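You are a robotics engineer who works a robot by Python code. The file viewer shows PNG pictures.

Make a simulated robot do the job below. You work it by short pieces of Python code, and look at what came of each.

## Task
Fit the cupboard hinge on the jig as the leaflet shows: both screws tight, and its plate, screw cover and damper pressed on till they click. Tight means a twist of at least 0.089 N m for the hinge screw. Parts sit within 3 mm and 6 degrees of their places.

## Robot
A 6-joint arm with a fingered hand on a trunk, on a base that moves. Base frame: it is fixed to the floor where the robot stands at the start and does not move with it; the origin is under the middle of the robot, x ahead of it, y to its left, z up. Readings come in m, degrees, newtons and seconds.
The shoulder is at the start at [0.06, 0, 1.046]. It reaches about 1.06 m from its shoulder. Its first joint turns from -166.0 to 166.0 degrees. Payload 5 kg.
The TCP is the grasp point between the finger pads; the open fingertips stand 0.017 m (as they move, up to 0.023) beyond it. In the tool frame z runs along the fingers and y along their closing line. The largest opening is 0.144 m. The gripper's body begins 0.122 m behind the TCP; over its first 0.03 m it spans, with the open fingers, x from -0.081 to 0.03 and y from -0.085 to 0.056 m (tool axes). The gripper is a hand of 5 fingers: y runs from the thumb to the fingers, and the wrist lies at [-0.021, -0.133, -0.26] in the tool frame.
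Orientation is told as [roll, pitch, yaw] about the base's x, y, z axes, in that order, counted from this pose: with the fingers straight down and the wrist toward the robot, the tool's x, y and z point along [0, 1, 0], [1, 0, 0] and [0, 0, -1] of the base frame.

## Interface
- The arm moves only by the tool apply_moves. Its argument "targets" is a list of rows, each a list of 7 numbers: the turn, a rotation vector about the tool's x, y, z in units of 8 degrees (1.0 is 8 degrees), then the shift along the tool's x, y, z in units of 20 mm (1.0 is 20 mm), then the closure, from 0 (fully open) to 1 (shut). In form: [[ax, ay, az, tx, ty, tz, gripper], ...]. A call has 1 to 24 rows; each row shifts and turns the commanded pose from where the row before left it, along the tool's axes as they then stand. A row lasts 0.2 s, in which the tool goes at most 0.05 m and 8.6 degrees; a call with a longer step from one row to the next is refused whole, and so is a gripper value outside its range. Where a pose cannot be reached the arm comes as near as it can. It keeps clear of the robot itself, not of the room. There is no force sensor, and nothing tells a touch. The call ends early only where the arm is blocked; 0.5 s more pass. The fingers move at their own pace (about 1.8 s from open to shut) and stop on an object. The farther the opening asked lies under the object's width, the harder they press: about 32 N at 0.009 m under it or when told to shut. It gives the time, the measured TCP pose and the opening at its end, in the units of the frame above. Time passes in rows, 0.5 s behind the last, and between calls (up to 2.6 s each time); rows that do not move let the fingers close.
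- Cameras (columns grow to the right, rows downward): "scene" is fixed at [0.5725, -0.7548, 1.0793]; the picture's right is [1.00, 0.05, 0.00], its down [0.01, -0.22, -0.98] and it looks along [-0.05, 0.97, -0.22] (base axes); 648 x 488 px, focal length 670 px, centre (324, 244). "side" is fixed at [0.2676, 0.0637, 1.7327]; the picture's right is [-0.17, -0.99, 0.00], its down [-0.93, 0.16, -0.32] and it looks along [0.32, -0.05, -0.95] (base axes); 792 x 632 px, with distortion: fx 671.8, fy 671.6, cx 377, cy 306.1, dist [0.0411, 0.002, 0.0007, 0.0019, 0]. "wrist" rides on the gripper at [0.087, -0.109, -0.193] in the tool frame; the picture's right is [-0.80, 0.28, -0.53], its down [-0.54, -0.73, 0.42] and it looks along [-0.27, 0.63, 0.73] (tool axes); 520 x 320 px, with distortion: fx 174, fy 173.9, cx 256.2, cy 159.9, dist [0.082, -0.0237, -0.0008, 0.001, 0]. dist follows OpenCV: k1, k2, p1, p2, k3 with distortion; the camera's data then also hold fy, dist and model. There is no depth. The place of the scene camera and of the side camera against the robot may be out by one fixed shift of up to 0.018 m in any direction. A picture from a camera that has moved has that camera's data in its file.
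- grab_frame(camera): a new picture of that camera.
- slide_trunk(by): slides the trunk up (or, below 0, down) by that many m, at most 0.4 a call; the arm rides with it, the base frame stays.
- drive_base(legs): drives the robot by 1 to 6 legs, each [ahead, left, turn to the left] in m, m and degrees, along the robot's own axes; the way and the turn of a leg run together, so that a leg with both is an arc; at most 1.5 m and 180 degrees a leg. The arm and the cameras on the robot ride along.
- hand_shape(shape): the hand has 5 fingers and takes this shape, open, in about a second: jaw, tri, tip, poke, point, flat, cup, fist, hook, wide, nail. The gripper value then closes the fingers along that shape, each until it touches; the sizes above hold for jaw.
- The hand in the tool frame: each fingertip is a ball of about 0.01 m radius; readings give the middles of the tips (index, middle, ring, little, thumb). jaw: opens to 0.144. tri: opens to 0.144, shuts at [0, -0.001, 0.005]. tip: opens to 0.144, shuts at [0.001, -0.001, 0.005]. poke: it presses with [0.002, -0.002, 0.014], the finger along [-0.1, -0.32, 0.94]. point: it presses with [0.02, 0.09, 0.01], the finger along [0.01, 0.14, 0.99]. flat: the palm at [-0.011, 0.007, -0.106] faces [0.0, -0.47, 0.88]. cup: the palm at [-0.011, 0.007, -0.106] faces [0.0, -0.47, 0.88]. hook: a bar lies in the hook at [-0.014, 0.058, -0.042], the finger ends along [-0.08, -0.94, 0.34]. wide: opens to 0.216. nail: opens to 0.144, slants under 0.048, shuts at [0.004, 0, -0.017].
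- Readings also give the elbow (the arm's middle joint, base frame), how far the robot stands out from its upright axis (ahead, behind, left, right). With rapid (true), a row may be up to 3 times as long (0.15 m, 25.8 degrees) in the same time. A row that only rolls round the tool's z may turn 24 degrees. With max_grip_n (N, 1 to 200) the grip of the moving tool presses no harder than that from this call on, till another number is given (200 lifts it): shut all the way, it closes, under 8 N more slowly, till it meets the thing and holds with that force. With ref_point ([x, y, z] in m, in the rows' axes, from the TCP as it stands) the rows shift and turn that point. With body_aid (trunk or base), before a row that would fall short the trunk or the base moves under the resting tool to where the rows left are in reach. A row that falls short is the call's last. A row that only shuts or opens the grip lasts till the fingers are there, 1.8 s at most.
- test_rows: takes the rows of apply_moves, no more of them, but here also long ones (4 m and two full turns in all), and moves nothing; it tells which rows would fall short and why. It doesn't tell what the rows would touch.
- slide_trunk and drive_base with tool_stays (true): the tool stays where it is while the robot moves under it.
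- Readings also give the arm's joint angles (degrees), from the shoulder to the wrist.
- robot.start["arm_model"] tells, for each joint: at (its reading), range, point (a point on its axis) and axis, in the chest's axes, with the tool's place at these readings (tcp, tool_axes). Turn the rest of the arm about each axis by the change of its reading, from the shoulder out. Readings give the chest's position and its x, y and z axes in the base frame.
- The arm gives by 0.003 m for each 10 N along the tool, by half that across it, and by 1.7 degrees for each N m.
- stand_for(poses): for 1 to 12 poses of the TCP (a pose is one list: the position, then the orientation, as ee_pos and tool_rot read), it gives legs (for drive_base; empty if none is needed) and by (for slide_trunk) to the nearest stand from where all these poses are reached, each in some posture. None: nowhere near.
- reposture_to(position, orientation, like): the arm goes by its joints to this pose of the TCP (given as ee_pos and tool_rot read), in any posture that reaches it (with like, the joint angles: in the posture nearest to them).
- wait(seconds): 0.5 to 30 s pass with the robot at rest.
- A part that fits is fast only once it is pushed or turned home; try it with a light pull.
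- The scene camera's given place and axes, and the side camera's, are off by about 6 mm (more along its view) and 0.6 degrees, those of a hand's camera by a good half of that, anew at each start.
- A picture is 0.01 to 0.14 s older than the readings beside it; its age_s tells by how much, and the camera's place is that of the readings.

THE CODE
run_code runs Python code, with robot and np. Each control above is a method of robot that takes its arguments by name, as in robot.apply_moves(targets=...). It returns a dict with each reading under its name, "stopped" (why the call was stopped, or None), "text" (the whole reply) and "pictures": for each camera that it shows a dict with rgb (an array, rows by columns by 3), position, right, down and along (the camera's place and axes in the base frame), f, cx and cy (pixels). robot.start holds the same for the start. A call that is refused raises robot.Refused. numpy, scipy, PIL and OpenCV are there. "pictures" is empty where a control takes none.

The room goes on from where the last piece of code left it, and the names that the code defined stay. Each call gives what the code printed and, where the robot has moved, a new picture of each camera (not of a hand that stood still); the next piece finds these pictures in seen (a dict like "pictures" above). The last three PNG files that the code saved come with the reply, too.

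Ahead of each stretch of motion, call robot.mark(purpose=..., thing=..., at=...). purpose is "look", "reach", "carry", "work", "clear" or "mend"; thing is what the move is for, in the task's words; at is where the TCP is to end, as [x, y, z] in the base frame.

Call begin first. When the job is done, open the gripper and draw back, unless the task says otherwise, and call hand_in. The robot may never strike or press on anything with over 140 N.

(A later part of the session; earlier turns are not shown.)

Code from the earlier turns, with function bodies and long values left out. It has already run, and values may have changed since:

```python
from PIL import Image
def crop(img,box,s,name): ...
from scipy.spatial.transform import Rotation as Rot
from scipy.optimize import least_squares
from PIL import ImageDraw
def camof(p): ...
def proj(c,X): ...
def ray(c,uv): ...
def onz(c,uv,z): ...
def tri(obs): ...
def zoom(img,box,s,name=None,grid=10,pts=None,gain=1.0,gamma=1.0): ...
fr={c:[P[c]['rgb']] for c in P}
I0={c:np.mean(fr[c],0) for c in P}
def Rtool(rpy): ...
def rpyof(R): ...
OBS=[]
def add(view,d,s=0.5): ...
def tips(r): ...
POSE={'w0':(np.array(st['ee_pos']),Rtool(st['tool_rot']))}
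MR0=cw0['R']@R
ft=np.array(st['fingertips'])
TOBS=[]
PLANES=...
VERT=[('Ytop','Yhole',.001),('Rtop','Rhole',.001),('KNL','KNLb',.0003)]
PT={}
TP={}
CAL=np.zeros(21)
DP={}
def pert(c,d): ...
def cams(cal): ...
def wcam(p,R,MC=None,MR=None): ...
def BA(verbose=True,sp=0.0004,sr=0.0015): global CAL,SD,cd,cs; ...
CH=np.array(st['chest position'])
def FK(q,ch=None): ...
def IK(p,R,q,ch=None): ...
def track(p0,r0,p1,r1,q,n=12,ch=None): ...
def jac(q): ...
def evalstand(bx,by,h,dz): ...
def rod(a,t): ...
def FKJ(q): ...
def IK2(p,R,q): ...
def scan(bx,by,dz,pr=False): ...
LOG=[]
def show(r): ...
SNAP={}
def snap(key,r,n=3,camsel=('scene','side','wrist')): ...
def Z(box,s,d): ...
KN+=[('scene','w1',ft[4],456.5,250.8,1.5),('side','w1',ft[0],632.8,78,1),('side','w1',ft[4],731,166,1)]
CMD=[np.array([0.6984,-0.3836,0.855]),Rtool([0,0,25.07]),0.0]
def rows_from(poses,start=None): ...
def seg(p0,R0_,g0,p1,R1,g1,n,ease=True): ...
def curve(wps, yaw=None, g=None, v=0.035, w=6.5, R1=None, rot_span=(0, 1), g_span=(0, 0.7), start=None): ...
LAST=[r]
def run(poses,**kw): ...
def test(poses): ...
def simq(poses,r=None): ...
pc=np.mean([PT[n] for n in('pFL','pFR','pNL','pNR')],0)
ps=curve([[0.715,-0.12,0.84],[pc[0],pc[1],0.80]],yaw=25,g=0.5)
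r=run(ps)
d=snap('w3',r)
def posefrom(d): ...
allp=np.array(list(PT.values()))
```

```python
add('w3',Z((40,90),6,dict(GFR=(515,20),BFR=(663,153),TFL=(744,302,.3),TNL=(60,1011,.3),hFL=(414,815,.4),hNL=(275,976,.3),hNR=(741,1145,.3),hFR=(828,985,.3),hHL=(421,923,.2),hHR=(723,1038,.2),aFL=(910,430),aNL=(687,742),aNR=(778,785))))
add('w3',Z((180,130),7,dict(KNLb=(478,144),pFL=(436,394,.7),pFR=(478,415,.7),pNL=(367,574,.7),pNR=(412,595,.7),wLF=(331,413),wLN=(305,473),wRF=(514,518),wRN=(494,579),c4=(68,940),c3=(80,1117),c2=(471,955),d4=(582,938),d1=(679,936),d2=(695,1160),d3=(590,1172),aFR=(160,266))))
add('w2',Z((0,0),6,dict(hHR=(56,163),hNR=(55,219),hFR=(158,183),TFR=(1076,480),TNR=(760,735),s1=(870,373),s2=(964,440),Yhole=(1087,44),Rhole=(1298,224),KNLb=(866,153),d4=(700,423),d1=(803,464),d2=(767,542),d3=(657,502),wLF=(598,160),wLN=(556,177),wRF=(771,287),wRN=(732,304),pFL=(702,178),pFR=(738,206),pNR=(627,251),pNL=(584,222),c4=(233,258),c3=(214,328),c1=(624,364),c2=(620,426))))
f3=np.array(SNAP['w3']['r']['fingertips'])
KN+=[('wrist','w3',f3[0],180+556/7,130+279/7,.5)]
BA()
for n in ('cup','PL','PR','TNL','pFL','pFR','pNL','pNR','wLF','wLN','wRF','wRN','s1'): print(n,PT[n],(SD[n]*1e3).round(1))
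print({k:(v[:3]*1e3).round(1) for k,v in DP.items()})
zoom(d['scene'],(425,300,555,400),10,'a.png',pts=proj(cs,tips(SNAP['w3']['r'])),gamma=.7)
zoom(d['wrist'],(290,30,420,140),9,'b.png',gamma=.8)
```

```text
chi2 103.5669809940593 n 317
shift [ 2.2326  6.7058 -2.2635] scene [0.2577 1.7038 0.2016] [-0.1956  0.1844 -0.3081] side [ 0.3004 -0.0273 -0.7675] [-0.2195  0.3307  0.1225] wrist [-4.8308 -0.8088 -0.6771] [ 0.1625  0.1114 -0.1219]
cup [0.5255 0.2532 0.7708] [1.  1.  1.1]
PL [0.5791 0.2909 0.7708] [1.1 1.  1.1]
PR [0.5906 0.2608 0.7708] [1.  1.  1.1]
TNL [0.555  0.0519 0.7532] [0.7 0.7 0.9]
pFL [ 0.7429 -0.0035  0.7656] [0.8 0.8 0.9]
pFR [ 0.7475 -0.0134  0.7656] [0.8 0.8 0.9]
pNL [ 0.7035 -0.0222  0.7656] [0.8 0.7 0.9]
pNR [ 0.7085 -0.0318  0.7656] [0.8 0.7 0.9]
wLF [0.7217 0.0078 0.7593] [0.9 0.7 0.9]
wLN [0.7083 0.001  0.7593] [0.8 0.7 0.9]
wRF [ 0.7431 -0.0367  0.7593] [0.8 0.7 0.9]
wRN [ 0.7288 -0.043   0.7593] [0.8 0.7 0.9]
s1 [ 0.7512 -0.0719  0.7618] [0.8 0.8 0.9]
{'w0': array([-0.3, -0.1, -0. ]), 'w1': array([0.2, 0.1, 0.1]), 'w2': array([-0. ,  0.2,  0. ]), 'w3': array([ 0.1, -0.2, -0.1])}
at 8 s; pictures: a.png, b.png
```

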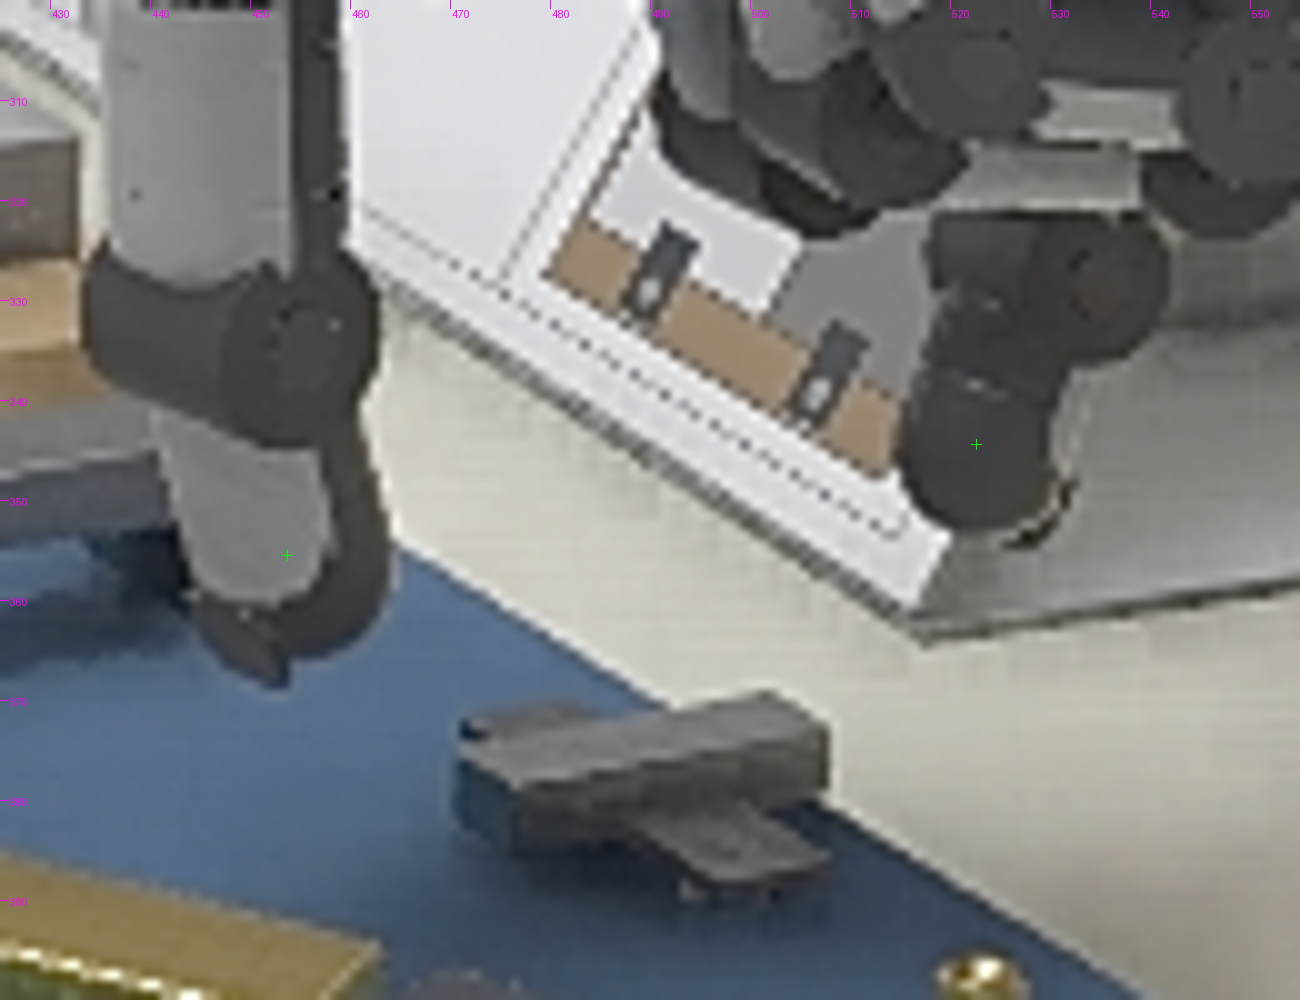

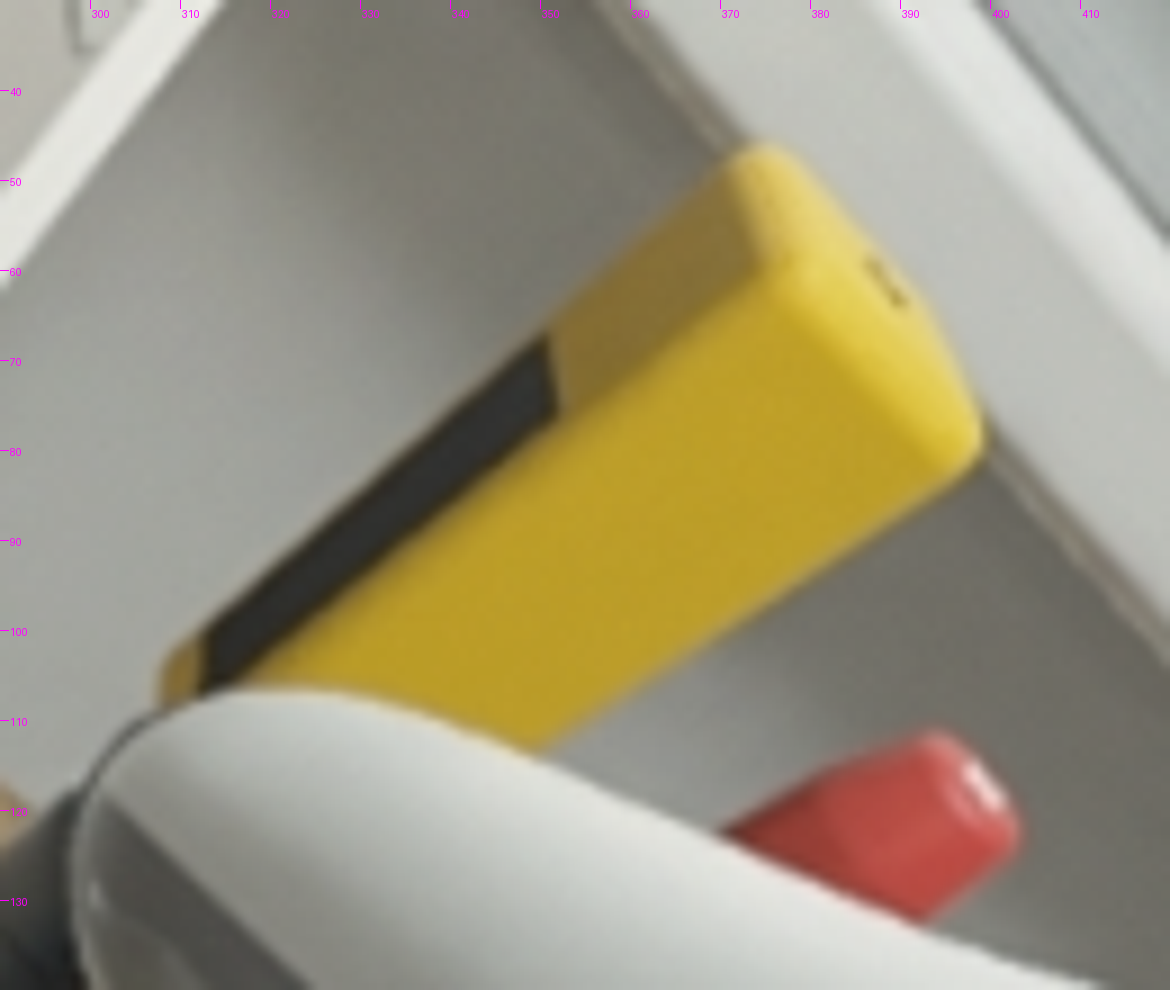

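```python
KN+=[('scene','w3',f3[0],522.4,345.3,.7)]
BA(False)
pc=np.mean([PT[n] for n in('pFL','pFR','pNL','pNR','wLF','wLN','wRF','wRN')],0); print(pc,PT['TNL'])
ps=curve([[pc[0]+.0008,pc[1]-.0008,0.7715]],yaw=25.2,g=0.58,v=0.01)
r=run(ps,max_grip_n=20); print(r['fingertips']); d=snap('w4',r)
POSE['w4']=posefrom(d)
zoom(d['scene'],(435,325,545,410),11,'a.png',pts=proj(cs,tips(r)),gamma=.7)
zoom(d['wrist'],(200,150,300,260),10,'b.png',pts=proj(wcam(*POSE['w4']),np.r_[np.array(list(PT.values())),tips(r)]),gamma=.6)
```

```text
[ 0.7256 -0.0177  0.7627] [0.555  0.0519 0.7534]
t 9.4 pos [0.7276, -0.0177, 0.7699] rot [0.0, 0.2, 25.1] err mm [ 1.2  0.8 -1.6] open 0.0617 q [2.6, 0.3, 0.0, 127.1, 1.3, 18.2, -12.3] stop None
[[-0.0004, 0.0413, 0.0045], [-0.0129, -0.0053, -0.0674], [-0.0344, -0.0114, -0.078], [-0.0515, -0.0116, -0.0869], [0.0002, -0.0406, 0.004]]
at 9 s; pictures: scene, wrist, side, a.png, b.png
```

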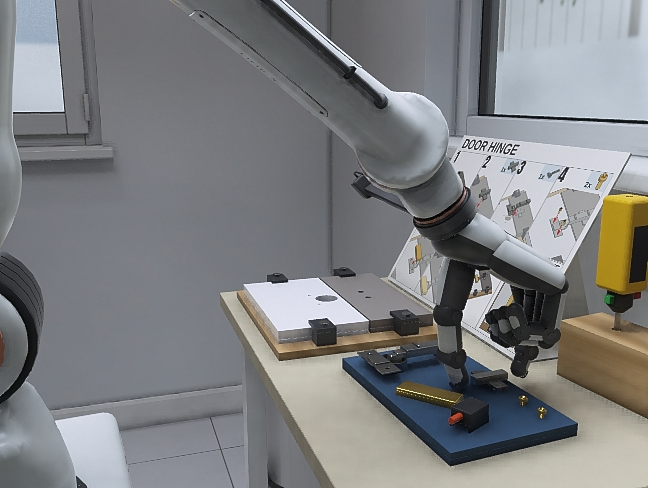

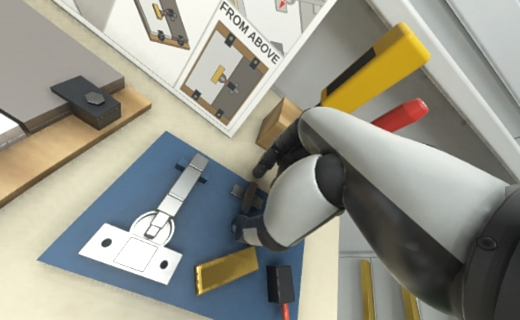

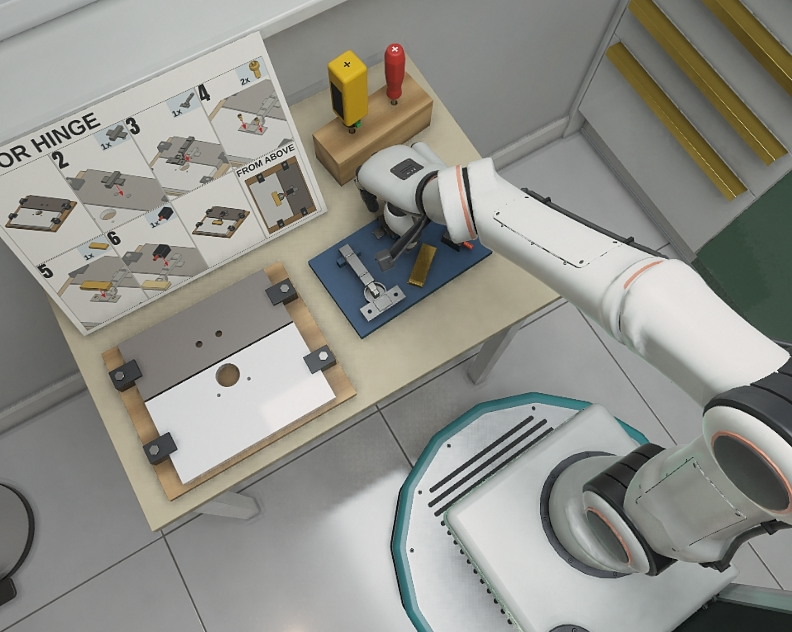

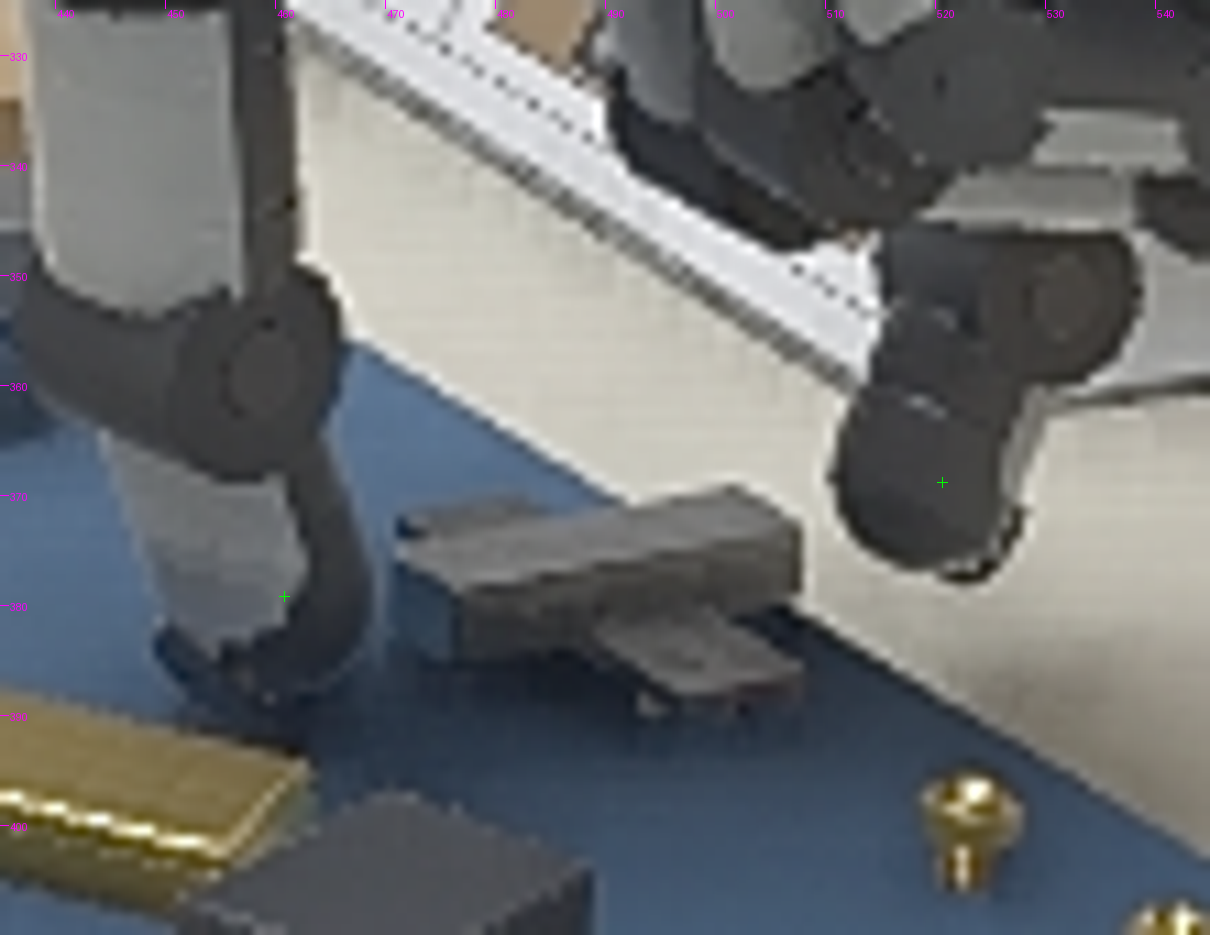

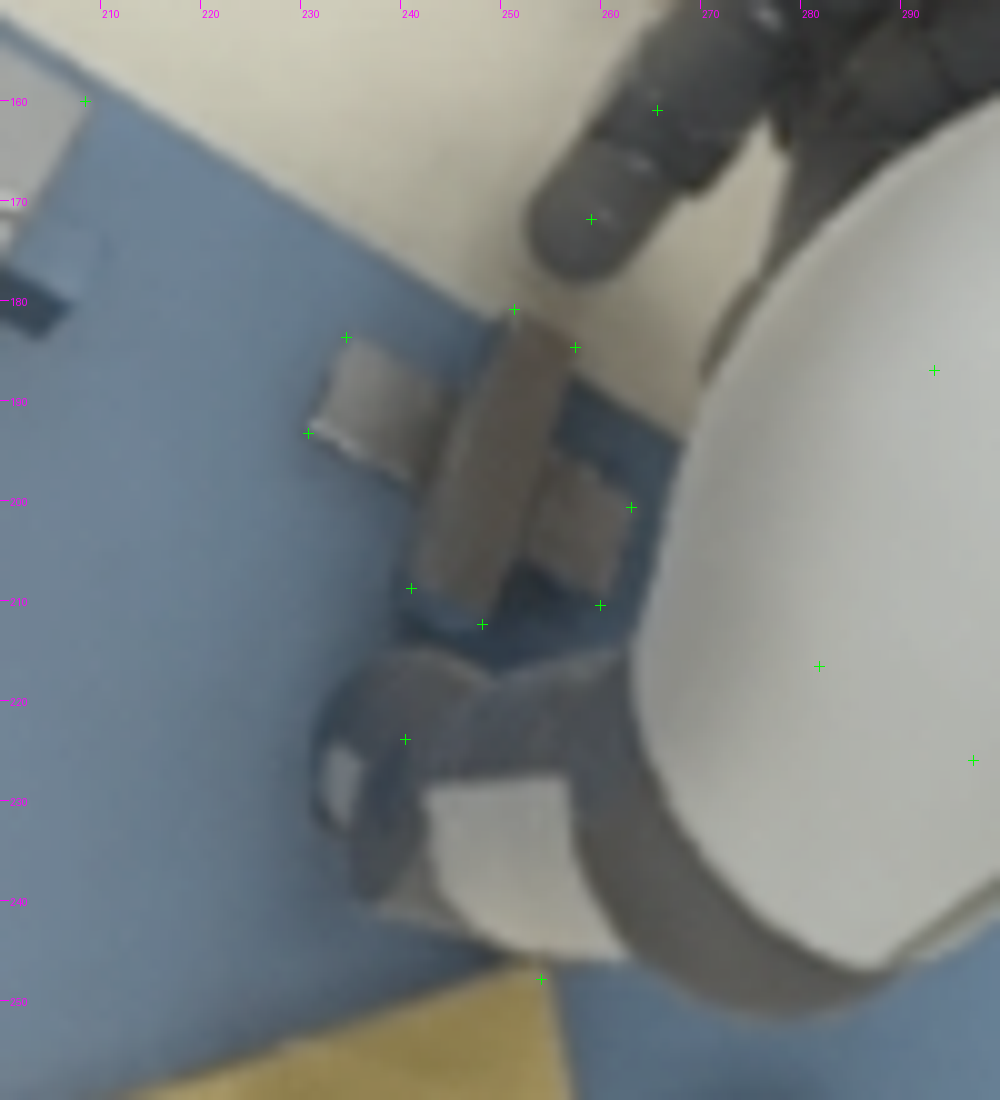

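```python
from scipy.ndimage import map_coordinates, gaussian_filter1d
IMG={'scene':I0['scene'],'side':I0['side'],'w0':np.median(fr['wrist'],0)}
for k in SNAP: IMG[k]=SNAP[k]['wrist']
def getcam(v):
    if v=='scene': return cs
    if v=='side': return cd
    p,R=POSE[v]; dp=DP.get(v,np.zeros(6)); return wcam(p+dp[:3],Rot.from_rotvec(dp[3:]).as_matrix()@R)
def truepose(v):
    p,R=POSE[v]; dp=DP.get(v,np.zeros(6)); return p+dp[:3],Rot.from_rotvec(dp[3:]).as_matrix()@R
def samp(img,uv):
    return np.stack([map_coordinates(img[...,k],[uv[...,1]-.5,uv[...,0]-.5],order=1,mode='nearest') for k in range(3)],-1)
def edge_meas(img,c,A,B,search=2.5,trim=2.5,test=None,ming=6,tol=.3,minlen=8):
    ts=np.linspace(0,1,400); X=A+ts[:,None]*(B-A); q=(X-c['C'])@c['R'].T
    ok=(q[:,2]>.02)&(np.hypot(q[:,0],q[:,1])/np.maximum(q[:,2],1e-6)<1.55)
    if ok.sum()<10: return None
    ts=ts[ok]; uv=proj(c,X[ok]); L=np.r_[0,np.cumsum(np.linalg.norm(np.diff(uv,axis=0),axis=1))]
    if L[-1]<2*trim+3: return None
    ls=np.arange(trim,L[-1]-trim,1.0); t=np.interp(ls,L,ts); u=proj(c,A+t[:,None]*(B-A)); tg=proj(c,A+(t[:,None]+1e-4)*(B-A))-u; tg/=np.linalg.norm(tg,axis=1)[:,None]; nr=np.c_[-tg[:,1],tg[:,0]]
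    H,W=img.shape[:2]; ok=(u[:,0]>5)&(u[:,0]<W-5)&(u[:,1]>5)&(u[:,1]<H-5); u,tg,nr,t,ls=u[ok],tg[ok],nr[ok],t[ok],ls[ok]
    if len(u)<4: return None
    o=np.arange(-search-2,search+2.01,.125)
    pr=np.mean([samp(img,u[:,None]+tg[:,None]*k+nr[:,None]*o[None,:,None]) for k in(-1,0,1)],0)
    g=np.linalg.norm(gaussian_filter1d(pr,4,axis=1,order=1),axis=2)*8
    offs=[];keep=[]
    for i in range(len(u)):
        gi=g[i]; pk=[j for j in range(16,len(o)-16) if gi[j]>=gi[j-1] and gi[j]>gi[j+1] and gi[j]>ming]
        if test is not None: pk=[j for j in pk if test(pr[i,j-14],pr[i,j+14]) or test(pr[i,j+14],pr[i,j-14])]
        if not pk: continue
        j=max(pk,key=lambda j:gi[j]*np.exp(-o[j]**2/(2*search**2)*2)); w=np.clip(gi[j-10:j+11]-.55*gi[j],0,None)
        offs.append((w*o[j-10:j+11]).sum()/w.sum()); keep.append(i)
    if len(keep)<4: return None
    offs=np.array(offs); keep=np.array(keep); l=ls[keep]; best=None; rs=np.random.RandomState(0)
    for it in range(150):
        i,j=rs.choice(len(l),2,replace=False)
        m=(offs[i]-offs[j])/(l[i]-l[j])
        if abs(m)>.06: continue
        inl=np.abs(offs-(offs[i]+m*(l-l[i])))<tol
        if best is None or inl.sum()>best.sum(): best=inl
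    if best is None or best.sum()<minlen: return None
    co=np.polyfit(l[best],offs[best],1); ii=keep[best]; lb=l[best]
    sel=[ii[np.argmin(np.abs(lb-np.percentile(lb,pp)))] for pp in(12,88)]
    return [u[i]+nr[i]*np.polyval(co,ls[i]) for i in sel],best.sum(),u[ii]+nr[ii]*offs[best][:,None],np.polyval(co,ls[sel])
isblue=lambda c:c[2]>c[0]+20 and c[2]>60
isbeige=lambda c:c[0]>c[2]+8 and c[0]>110
iswhite=lambda c:c.min()>150 and abs(c[0]-c[2])<28
tTray=lambda a,b:isblue(a) and (isbeige(b) or (b.sum()<a.sum()-40 and b[2]>b[0]+5))
tWhite=lambda a,b:iswhite(a) and b.sum()<a.sum()-60
tGrey=lambda a,b:isbeige(b) and b.sum()>a.sum()+40
tBase=lambda a,b:a[0]>a[2]+35 and b[0]>b[2]+15 and a.sum()>b.sum()+50
EDG=[('TFL','TFR',tTray,.010),('TFR','TNR',tTray,.010),('TNR','TNL',tTray,.010),('TNL','TFL',tTray,.010),
     ('WFL','WFR',tWhite,0),('WFR','WNR',tWhite,.018),('WNR','WNL',tWhite,.018),('WNL','WFL',tWhite,.018),('GFL','GFR',tGrey,.018)]
LOBS=[]
def measure_edges(v,edges=None,search=2.5,img=None):
    c=getcam(v); img=IMG[v] if img is None else img; LOBS[:]=[o for o in LOBS if o[0]!=v]; allp=[]; rep=[]
    for a,b,tf,th in (edges or EDG):
        A,B=PT[a],PT[b]
        if th:   # skip when a side face shows as a thin sliver
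            n=np.cross(B-A,[0,0,1.]); n/=np.linalg.norm(n); n=-n; M=(A+B)/2
            ctr=PT['cup'] if a[0] in'WG' else (PT['TFL']+PT['TNR'])/2
            if n@(M-ctr)<0: n=-n
            if (c['C']-M)@n>0:
                m0,m1,m2=proj(c,M),proj(c,M-[0,0,th]),proj(c,M+(B-A)*.01); tg=(m2-m0)/np.linalg.norm(m2-m0); w=abs(tg[0]*(m1-m0)[1]-tg[1]*(m1-m0)[0])
                if .25<w<3: continue
        m=edge_meas(img,c,A,B,search,test=tf)
        if m is None: continue
        for uv in m[0]: LOBS.append((v,a,b,uv[0],uv[1],.15+.3/np.sqrt(m[1]/4)))
        allp.append(m[2]); rep.append(f'{a}-{b}:{m[1]} {m[3].round(1)}')
    print(v,'; '.join(rep)); return np.concatenate(allp) if allp else None
EP={v:measure_edges(v) for v in ['scene','side','w0','w1','w2','w3','w4']}
def dots(img,pts,s=2,box=None):
    box=box or (0,0,img.shape[1],img.shape[0]); im=zoom(img,box,s,grid=0); d=ImageDraw.Draw(im)
    for p in pts: d.point(((p[0]-box[0])*s,(p[1]-box[1])*s),fill=(255,0,0))
    return im
im=Image.new('RGB',(1560,1280))
for i,v in enumerate(['w0','w1','w3','w4']): im.paste(dots(IMG[v],EP[v],2.4,(0,0,320,266) if i<2 else (0,54,320,320)),((i%2)*780,(i//2)*640))
im.save('a.png'); dots(IMG['scene'],EP['scene'],4,(230,260,590,470)).save('b.png'); dots(IMG['side'],EP['side'],3.5,(95,170,500,500)).save('c.png')
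```

```text
scene TFL-TFR:119 [-0.1 -0.2]; TFR-TNR:126 [0.1 0.3]; TNR-TNL:140 [0.3 0.3]; TNL-TFL:28 [-0.4 -0.4]; WFL-WFR:62 [-0.1 -0.2]; WFR-WNR:64 [-0.3 -0.3]; WNR-WNL:53 [0.  0.2]; WNL-WFL:53 [-0.4 -0.3]; GFL-GFR:50 [-0.4 -0.5]
side TFL-TFR:138 [ 0.1 -0.1]; TFR-TNR:85 [-0.1  0.1]; WFL-WFR:164 [ 0.1 -0. ]; WFR-WNR:61 [-0.2 -0.1]; WNL-WFL:64 [-0.4 -0.4]; GFL-GFR:40 [-0.7 -0.8]
w0 TFL-TFR:77 [0.1 0.1]; TFR-TNR:31 [0.1 0.1]; TNL-TFL:41 [-0.  -0.1]; WFL-WFR:43 [0.  0.1]; WFR-WNR:37 [-0.3 -0.1]; GFL-GFR:29 [-0.3 -0.2]
w1 TFL-TFR:98 [0.3 0.2]; TNL-TFL:61 [-0.1 -0.2]; GFL-GFR:23 [-0.2 -0.3]
w2 TFL-TFR:108 [-0. -0.]; TNR-TNL:140 [0.1 0.2]
w3 TFL-TFR:87 [0.1 0. ]; TFR-TNR:64 [-0.2 -0.2]; TNR-TNL:171 [-0.1 -0.4]; TNL-TFL:159 [-0.  -0.1]; WFL-WFR:31 [-0.3 -0.3]; WFR-WNR:31 [-0.3 -0.3]; GFL-GFR:135 [-1.  -0.9]
w4 TFL-TFR:90 [-0.1 -0.2]; TFR-TNR:75 [0.1 0.2]; TNR-TNL:150 [2.4 2.5]; TNL-TFL:179 [1.5 1. ]; WFL-WFR:9 [-1.8 -1.8]; GFL-GFR:116 [-0.9 -1. ]
at 9 s; pictures: a.png, b.png, c.png
```

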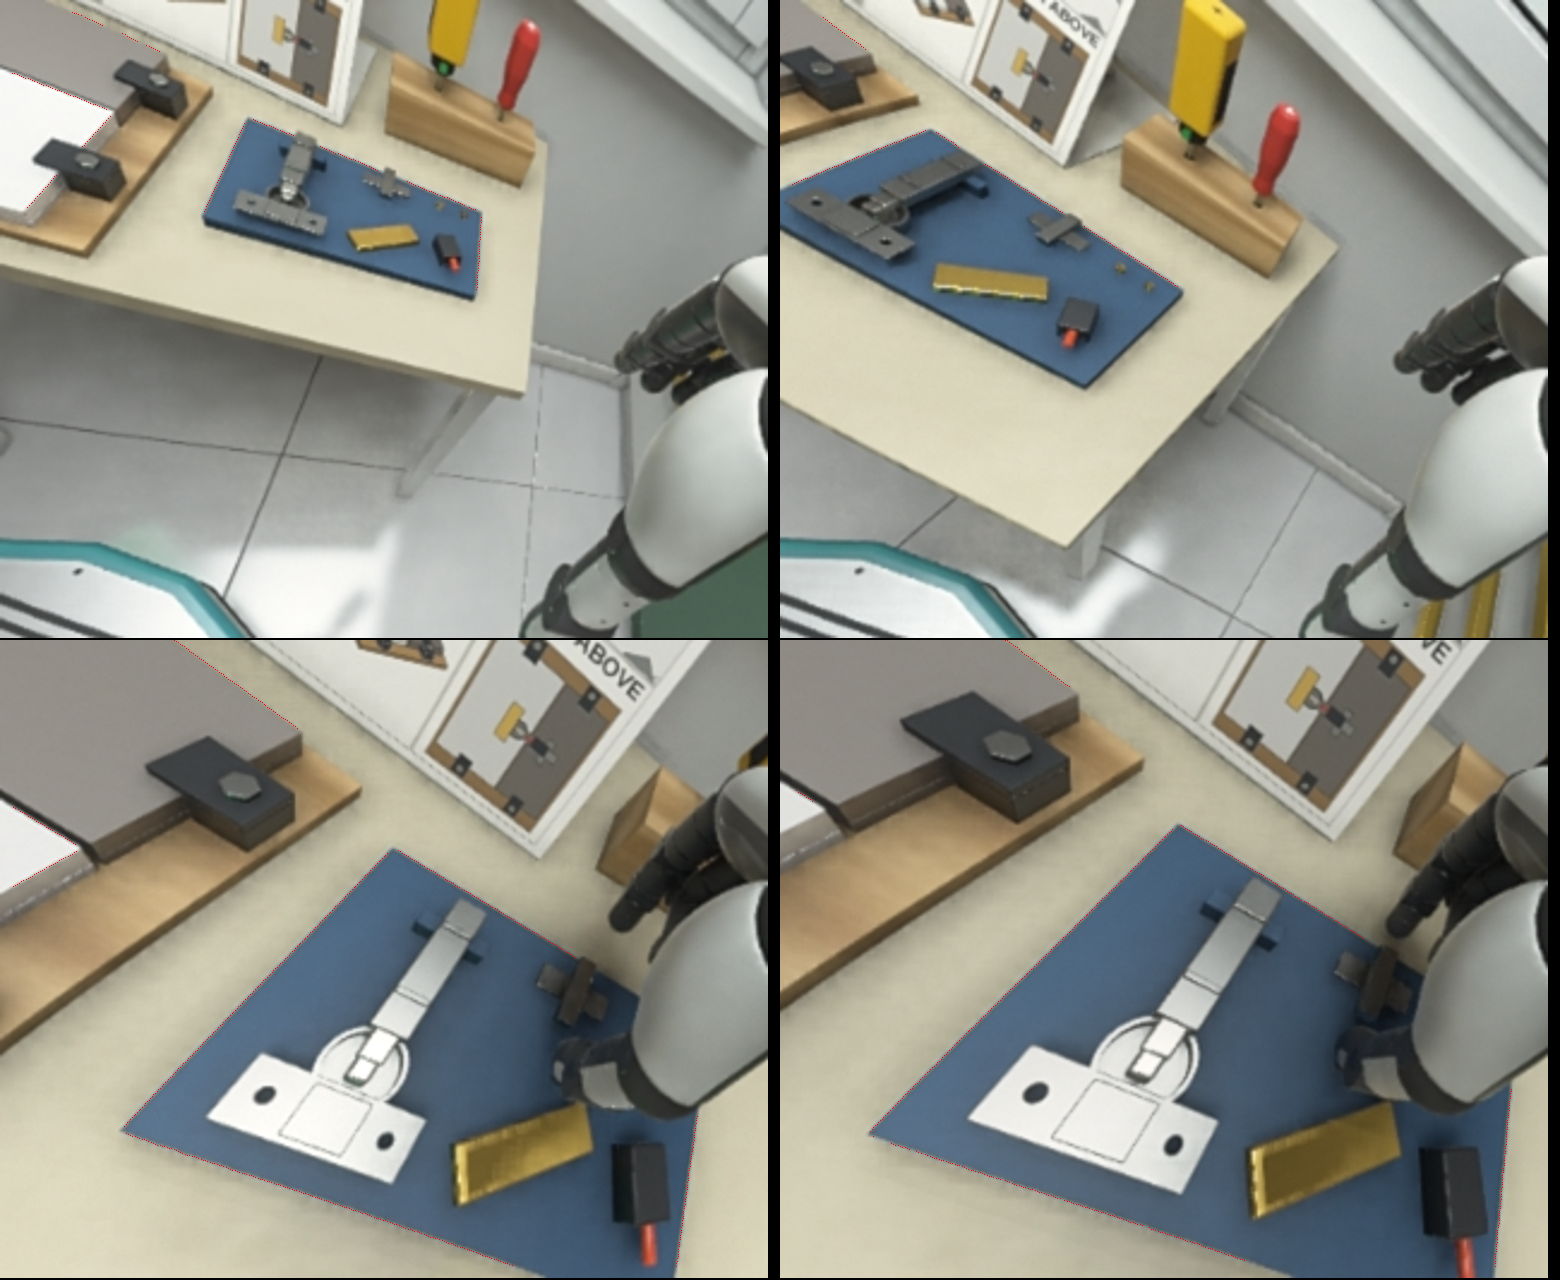

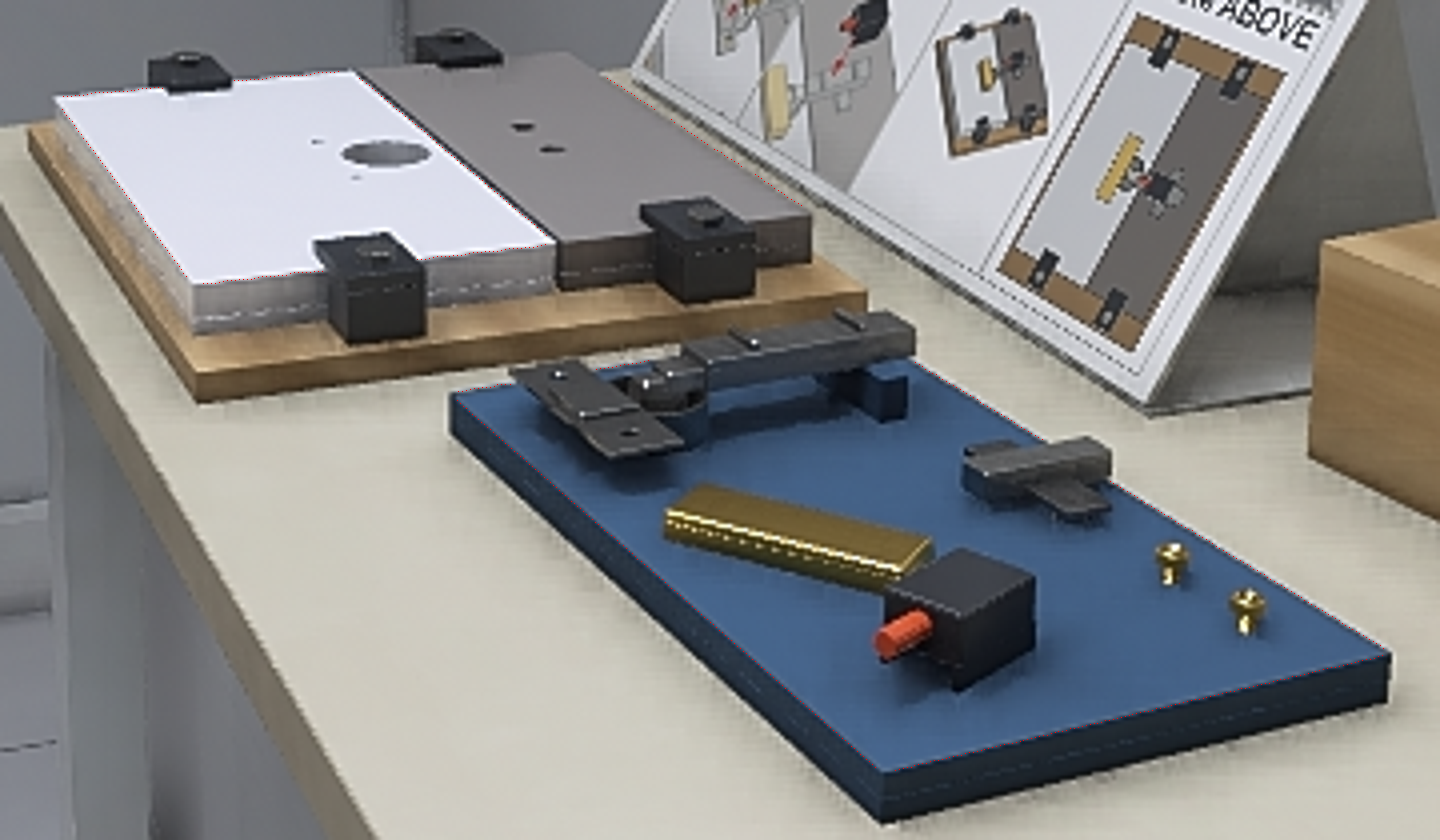

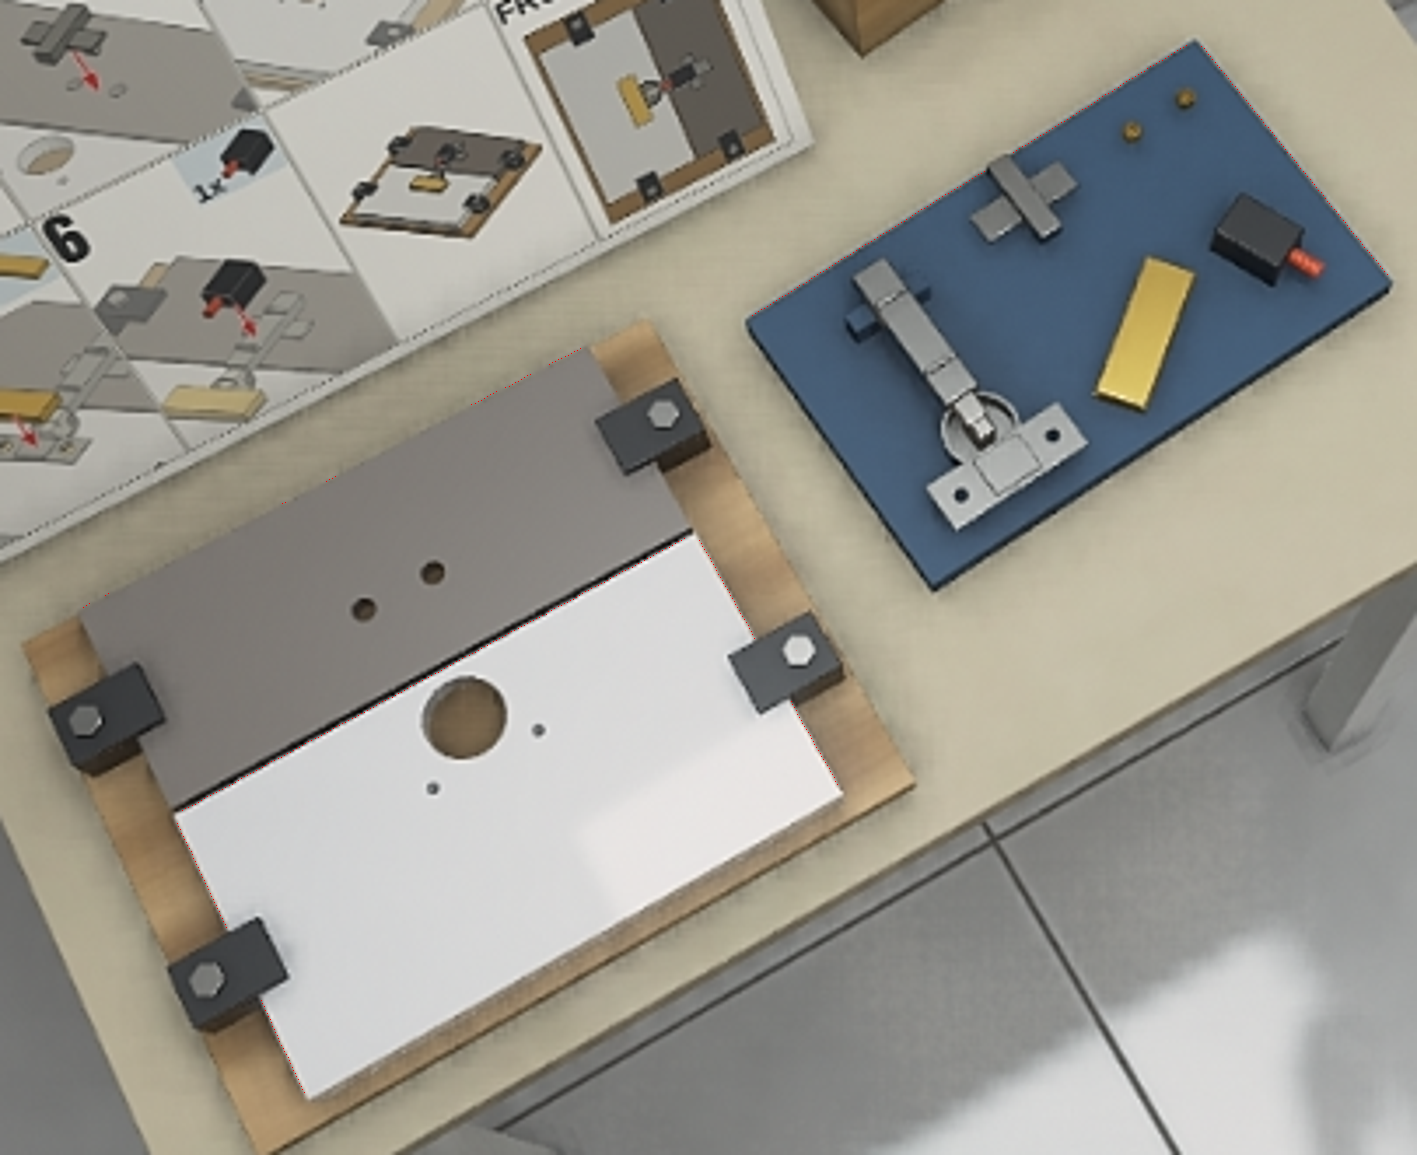

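```python
import time
def lineres(c,A,B,uv):
    # px distance of uv from the projected 3D line (arrays)
    d=uv; n=np.cross((A-c['C'])@c['R'].T,(B-c['C'])@c['R'].T)
    return (n*d).sum(1)/np.hypot(n[:,0],n[:,1])*c['fx']
def normpt(c,uv):
    d=c['R']@ray(c,uv); return d/d[2]
CPOSE={}  # commanded pose for free-standing views
RECT=[('WNL','WNR','WFR','WFL'),('TNL','TNR','TFR','TFL')]
def BA(verbose=True,sp=0.001,sr=0.0025):
    global CAL,cs,cd,SD,COFF
    names=sorted(set(o[1] for o in OBS)); pk=sorted(POSE); tn=sorted(set(o[2] for o in TOBS))
    for n in names:
        if n not in PT:
            ob=[(getcam(o[0]),o[2:4]) for o in OBS if o[1]==n]
            PT[n]=tri(ob)[0] if len(ob)>1 else onz(ob[0][0],ob[0][1],0.76)
    for n in tn: TP.setdefault(n,np.zeros(3))
    x0=np.r_[CAL,np.concatenate([DP.get(k,np.zeros(6)) for k in pk]),np.concatenate([PT[n] for n in names]+[TP[n] for n in tn])]
    ni={n:i for i,n in enumerate(names)}; ti={n:i+len(names) for i,n in enumerate(tn)}
    views=sorted(set(o[0] for o in OBS)); VO={v:[o for o in OBS if o[0]==v] for v in views}
    VI={v:np.array([ni[o[1]] for o in VO[v]]) for v in views}; VU={v:np.array([o[2:5] for o in VO[v]],float) for v in views}
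    LV={}
    for v in sorted(set(o[0] for o in LOBS)):
        oo=[o for o in LOBS if o[0]==v]; c=getcam(v)
        LV[v]=(np.array([ni[o[1]] for o in oo]),np.array([ni[o[2]] for o in oo]),np.array([normpt(c,o[3:5]) for o in oo]),np.array([o[5] for o in oo]),oo)
    sig=np.r_[[.01]*3,[.005]*3,[.008]*3,[.005]*3,[.008]*3,[.003]*3,[.005]*3]
    PG=[[ni[n] for n in g if n in ni] for g in PLANES]
    def unpack(x): return x[:21],x[21:21+6*len(pk)].reshape(-1,6),x[21+6*len(pk):].reshape(-1,3)
    def res(x,split=False):
        cal,dp,X=unpack(x); s_,d_,MC,MR=cams(cal); Rm=Rot.from_rotvec(dp[:,3:]).as_matrix()
        ps={k:(POSE[k][0]+dp[i,:3],Rm[i]@POSE[k][1]) for i,k in enumerate(pk)}
        cc={k:wcam(*ps[k],MC,MR) for k in pk}; cc['scene']=s_; cc['side']=d_; out=[]; det=[]
        for v in views:
            e=np.atleast_2d(proj(cc[v],X[VI[v]]))-VU[v][:,:2]; out.append((e/VU[v][:,2:]).ravel())
            if split: det+=[(v,o[1],ee,o[4]) for o,ee in zip(VO[v],e)]
        for v,(ia,ib,uv,s,oo) in LV.items():
            e=lineres(cc[v],X[ia],X[ib],uv); out.append(e/s)
            if split: det+=[(v,o[1]+'-'+o[2],np.array([ee]),o[5]) for o,ee in zip(oo,e)]
        for cam,k,tp,u,v,s in KN+TOBS:
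            q=X[ti[tp]] if isinstance(tp,str) else tp
            e=proj(cc[k if cam=='wrist' else cam],ps[k][0]+ps[k][1]@q)-[u,v]; out.append(e/s)
            if split: det.append((cam+':'+k,str(tp),e,s))
        if split: return det
        for g in PG: z=X[g,2]; out.append((z-z.mean())/.0001)
        for a,b,s in VERT: out.append((X[ni[a],:2]-X[ni[b],:2])/s)
        for a,b,c,d in RECT:
            A,B,C,D=[X[ni[n]] for n in(a,b,c,d)]; out.append(np.r_[(A+C-B-D)[:2]/.0001,(np.linalg.norm(A-C)-np.linalg.norm(B-D))/.0001])
        out.append(cal/sig); out.append((dp/np.r_[[sp]*3,[sr]*3]).ravel())
        ck=[k for k in pk if k in CPOSE]
        if len(ck)>1:
            E=np.array([np.r_[ps[k][0]-CPOSE[k][0],Rot.from_matrix(ps[k][1]@CPOSE[k][1].T).as_rotvec()] for k in ck]); out.append(((E-E.mean(0)*.8)/np.r_[[.0008]*3,[.003]*3]).ravel())
        return np.concatenate(out)
    r=least_squares(res,x0,x_scale=0.001,method='lm',max_nfev=8*len(x0))
    cal,dp,X=unpack(r.x); CAL=cal.copy()
    for n in names: PT[n]=X[ni[n]].copy()
    for n in tn: TP[n]=X[ti[n]].copy()
    for i,k in enumerate(pk): DP[k]=dp[i].copy()
    cs,cd,_,_=cams(CAL)
    cov=np.linalg.pinv(r.jac.T@r.jac); sd=np.sqrt(np.diag(cov))[21+6*len(pk):].reshape(-1,3); SD={n:sd[ni[n]] for n in names}
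    if verbose:
        print('chi2',round(2*r.cost),'n',len(r.fun)-len(x0)); print('shift',CAL[:3]*1e3,'scene',CAL[3:6]*1e3,np.degrees(CAL[6:9]),'side',CAL[9:12]*1e3,np.degrees(CAL[12:15]),'wrist',CAL[15:18]*1e3,np.degrees(CAL[18:21]))
        for v,n,e,s in res(r.x,True):
            if np.abs(e).max()>2.2*s: print('  big',v,n,e.round(1))
        for k in pk:
            p,R=truepose(k); print(k,p,rpyof(R).round(2),'-read',(DP[k][:3]*1e3).round(1),'-cmd',((p-CPOSE[k][0])*1e3).round(1) if k in CPOSE else '')
CPOSE['w2']=(np.array([0.6984,-0.3836,0.855]),Rtool([0,0,25.07])); CPOSE['w3']=(LOG[0][0],Rtool(LOG[0][1])); CPOSE['w4']=(LOG[1][0],Rtool(LOG[1][1]))
f4=np.array(SNAP['w4']['r']['fingertips'])
KN+=[('scene','w4',f4[0],435+918/11,325+483/11,.8),('wrist','w4',f4[0],200+582/10,150+228/10,.6)]
t=time.time(); BA(False)
for v in IMG: measure_edges(v,search=1.5)
BA(); print(time.time()-t)
for n in ('cup','PL','PR','TNL','s1'): print(n,PT[n],(SD[n]*1e3).round(1))
pc=np.mean([PT[n] for n in('pFL','pFR','pNL','pNR')],0); print(pc); p,R=truepose('w4'); print('plate top in tool',R.T@(pc-p))
```

```text
scene TFL-TFR:119 [-0.  -0.1]; TFR-TNR:126 [0. 0.]; TNR-TNL:140 [0. 0.]; TNL-TFL:28 [-0.  -0.1]; WFL-WFR:62 [-0.1 -0.1]; WFR-WNR:64 [-0.1 -0.2]; WNR-WNL:54 [-0.   0.1]; WNL-WFL:53 [-0.1 -0.1]; GFL-GFR:47 [ 0.  -0.1]
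side TFL-TFR:137 [-0.1 -0.1]; TFR-TNR:85 [0. 0.]; WFL-WFR:165 [0. 0.]; WFR-WNR:61 [ 0. -0.]; WNL-WFL:63 [-0.  -0.1]; GFL-GFR:38 [-0.1 -0.2]
w0 TFL-TFR:77 [0.1 0.1]; TFR-TNR:31 [ 0.1 -0. ]; TNL-TFL:41 [-0. -0.]; WFL-WFR:43 [-0.  0.]; WFR-WNR:37 [-0.1  0. ]; GFL-GFR:29 [-0. -0.]
w1 TFL-TFR:98 [0.1 0.1]; TNL-TFL:60 [-0. -0.]; GFL-GFR:23 [0.1 0. ]
w2 TFL-TFR:108 [0.1 0. ]; TNR-TNL:140 [0.  0.1]
w3 TFL-TFR:87 [-0. -0.]; TFR-TNR:64 [-0. -0.]; TNR-TNL:171 [-0.  -0.2]; TNL-TFL:160 [-0. -0.]; WFL-WFR:32 [0. 0.]; WFR-WNR:32 [-0.  -0.1]; GFL-GFR:135 [-0.1 -0.2]
w4 TFL-TFR:88 [0.1 0.1]; TFR-TNR:75 [ 0. -0.]; TNR-TNL:170 [ 0.1 -0. ]; TNL-TFL:179 [-0.  0.]; WFL-WFR:14 [-0. -0.]; WFR-WNR:14 [-0.1 -0.1]; GFL-GFR:117 [ 0.1 -0. ]
chi2 136 n 427
shift [ 2.4248  7.341  -2.0098] scene [-0.331   1.318   0.7562] [-0.1283  0.1049 -0.2877] side [ 0.9372  0.5172 -1.2587] [-0.2338  0.2565  0.0674] wrist [-4.4744 -0.6282 -1.0633] [ 0.1863  0.0147 -0.1129]
w0 [ 0.4029 -0.3154  1.0051] [ 0.02  0.07 -0.08] -read [-0.2  0.1  0.2] -cmd 
w1 [ 0.6982 -0.3828  1.0049] [ 0.01  0.09 25.1 ] -read [0.4 0.2 0.4] -cmd 
w2 [ 0.6985 -0.3835  0.8549] [-0.04  0.03 25.01] -read [ 0.1  0.4 -0.2] -cmd [ 0.1  0.1 -0.1]
w3 [ 0.725  -0.0183  0.799 ] [-0.19  0.14 25.11] -read [ 0.6 -0.5 -0.9] -cmd [-0.4  0.5 -1. ]
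w4 [ 0.7266 -0.018   0.7707] [ 0.04  0.15 25.09] -read [-1.  -0.3  0.8] -cmd [ 0.3  0.5 -0.8]
5.8883280754089355
cup [0.5266 0.2531 0.7705] [1.  1.1 0.7]
PL [0.5803 0.2907 0.7705] [1.1 1.2 0.7]
PR [0.5917 0.2606 0.7705] [1.  1.1 0.7]
TNL [0.5559 0.0516 0.7536] [0.7 0.7 0.7]
s1 [ 0.7519 -0.0723  0.762 ] [0.8 0.8 0.8]
[ 0.7263 -0.018   0.7657]
plate top in tool [ 0.0001 -0.0003  0.005 ]
at 9 s; pictures: none, as the robot has not moved
```

```python
def hold(g,n=1): return [(CMD[0].copy(),CMD[1].copy(),g)]*n
def rel(dx=0,dy=0,dz=0): return CMD[0]+np.array([dx,dy,dz])
r=run(hold(1.0),max_grip_n=18); print(r['fingertips'])
d=snap('w5',r)
zoom(d['scene'],(435,325,545,410),11,'a.png',gamma=.7)
zoom(d['wrist'],(200,150,300,260),10,'b.png',gamma=.6)
```

```text
t 11.1 pos [0.7275, -0.018, 0.7701] rot [0.0, 0.3, 25.1] err mm [ 1.1  0.5 -1.4] open 0.0403 q [2.7, 0.3, 0.0, 127.1, 1.2, 18.4, -12.4] stop None
[[-0.0001, 0.0294, 0.005], [-0.0122, -0.0052, -0.0697], [-0.0361, -0.0105, -0.0822], [-0.0509, -0.0114, -0.0909], [-0.0004, -0.0307, 0.0039]]
at 11 s; pictures: scene, wrist, side, a.png, b.png
```

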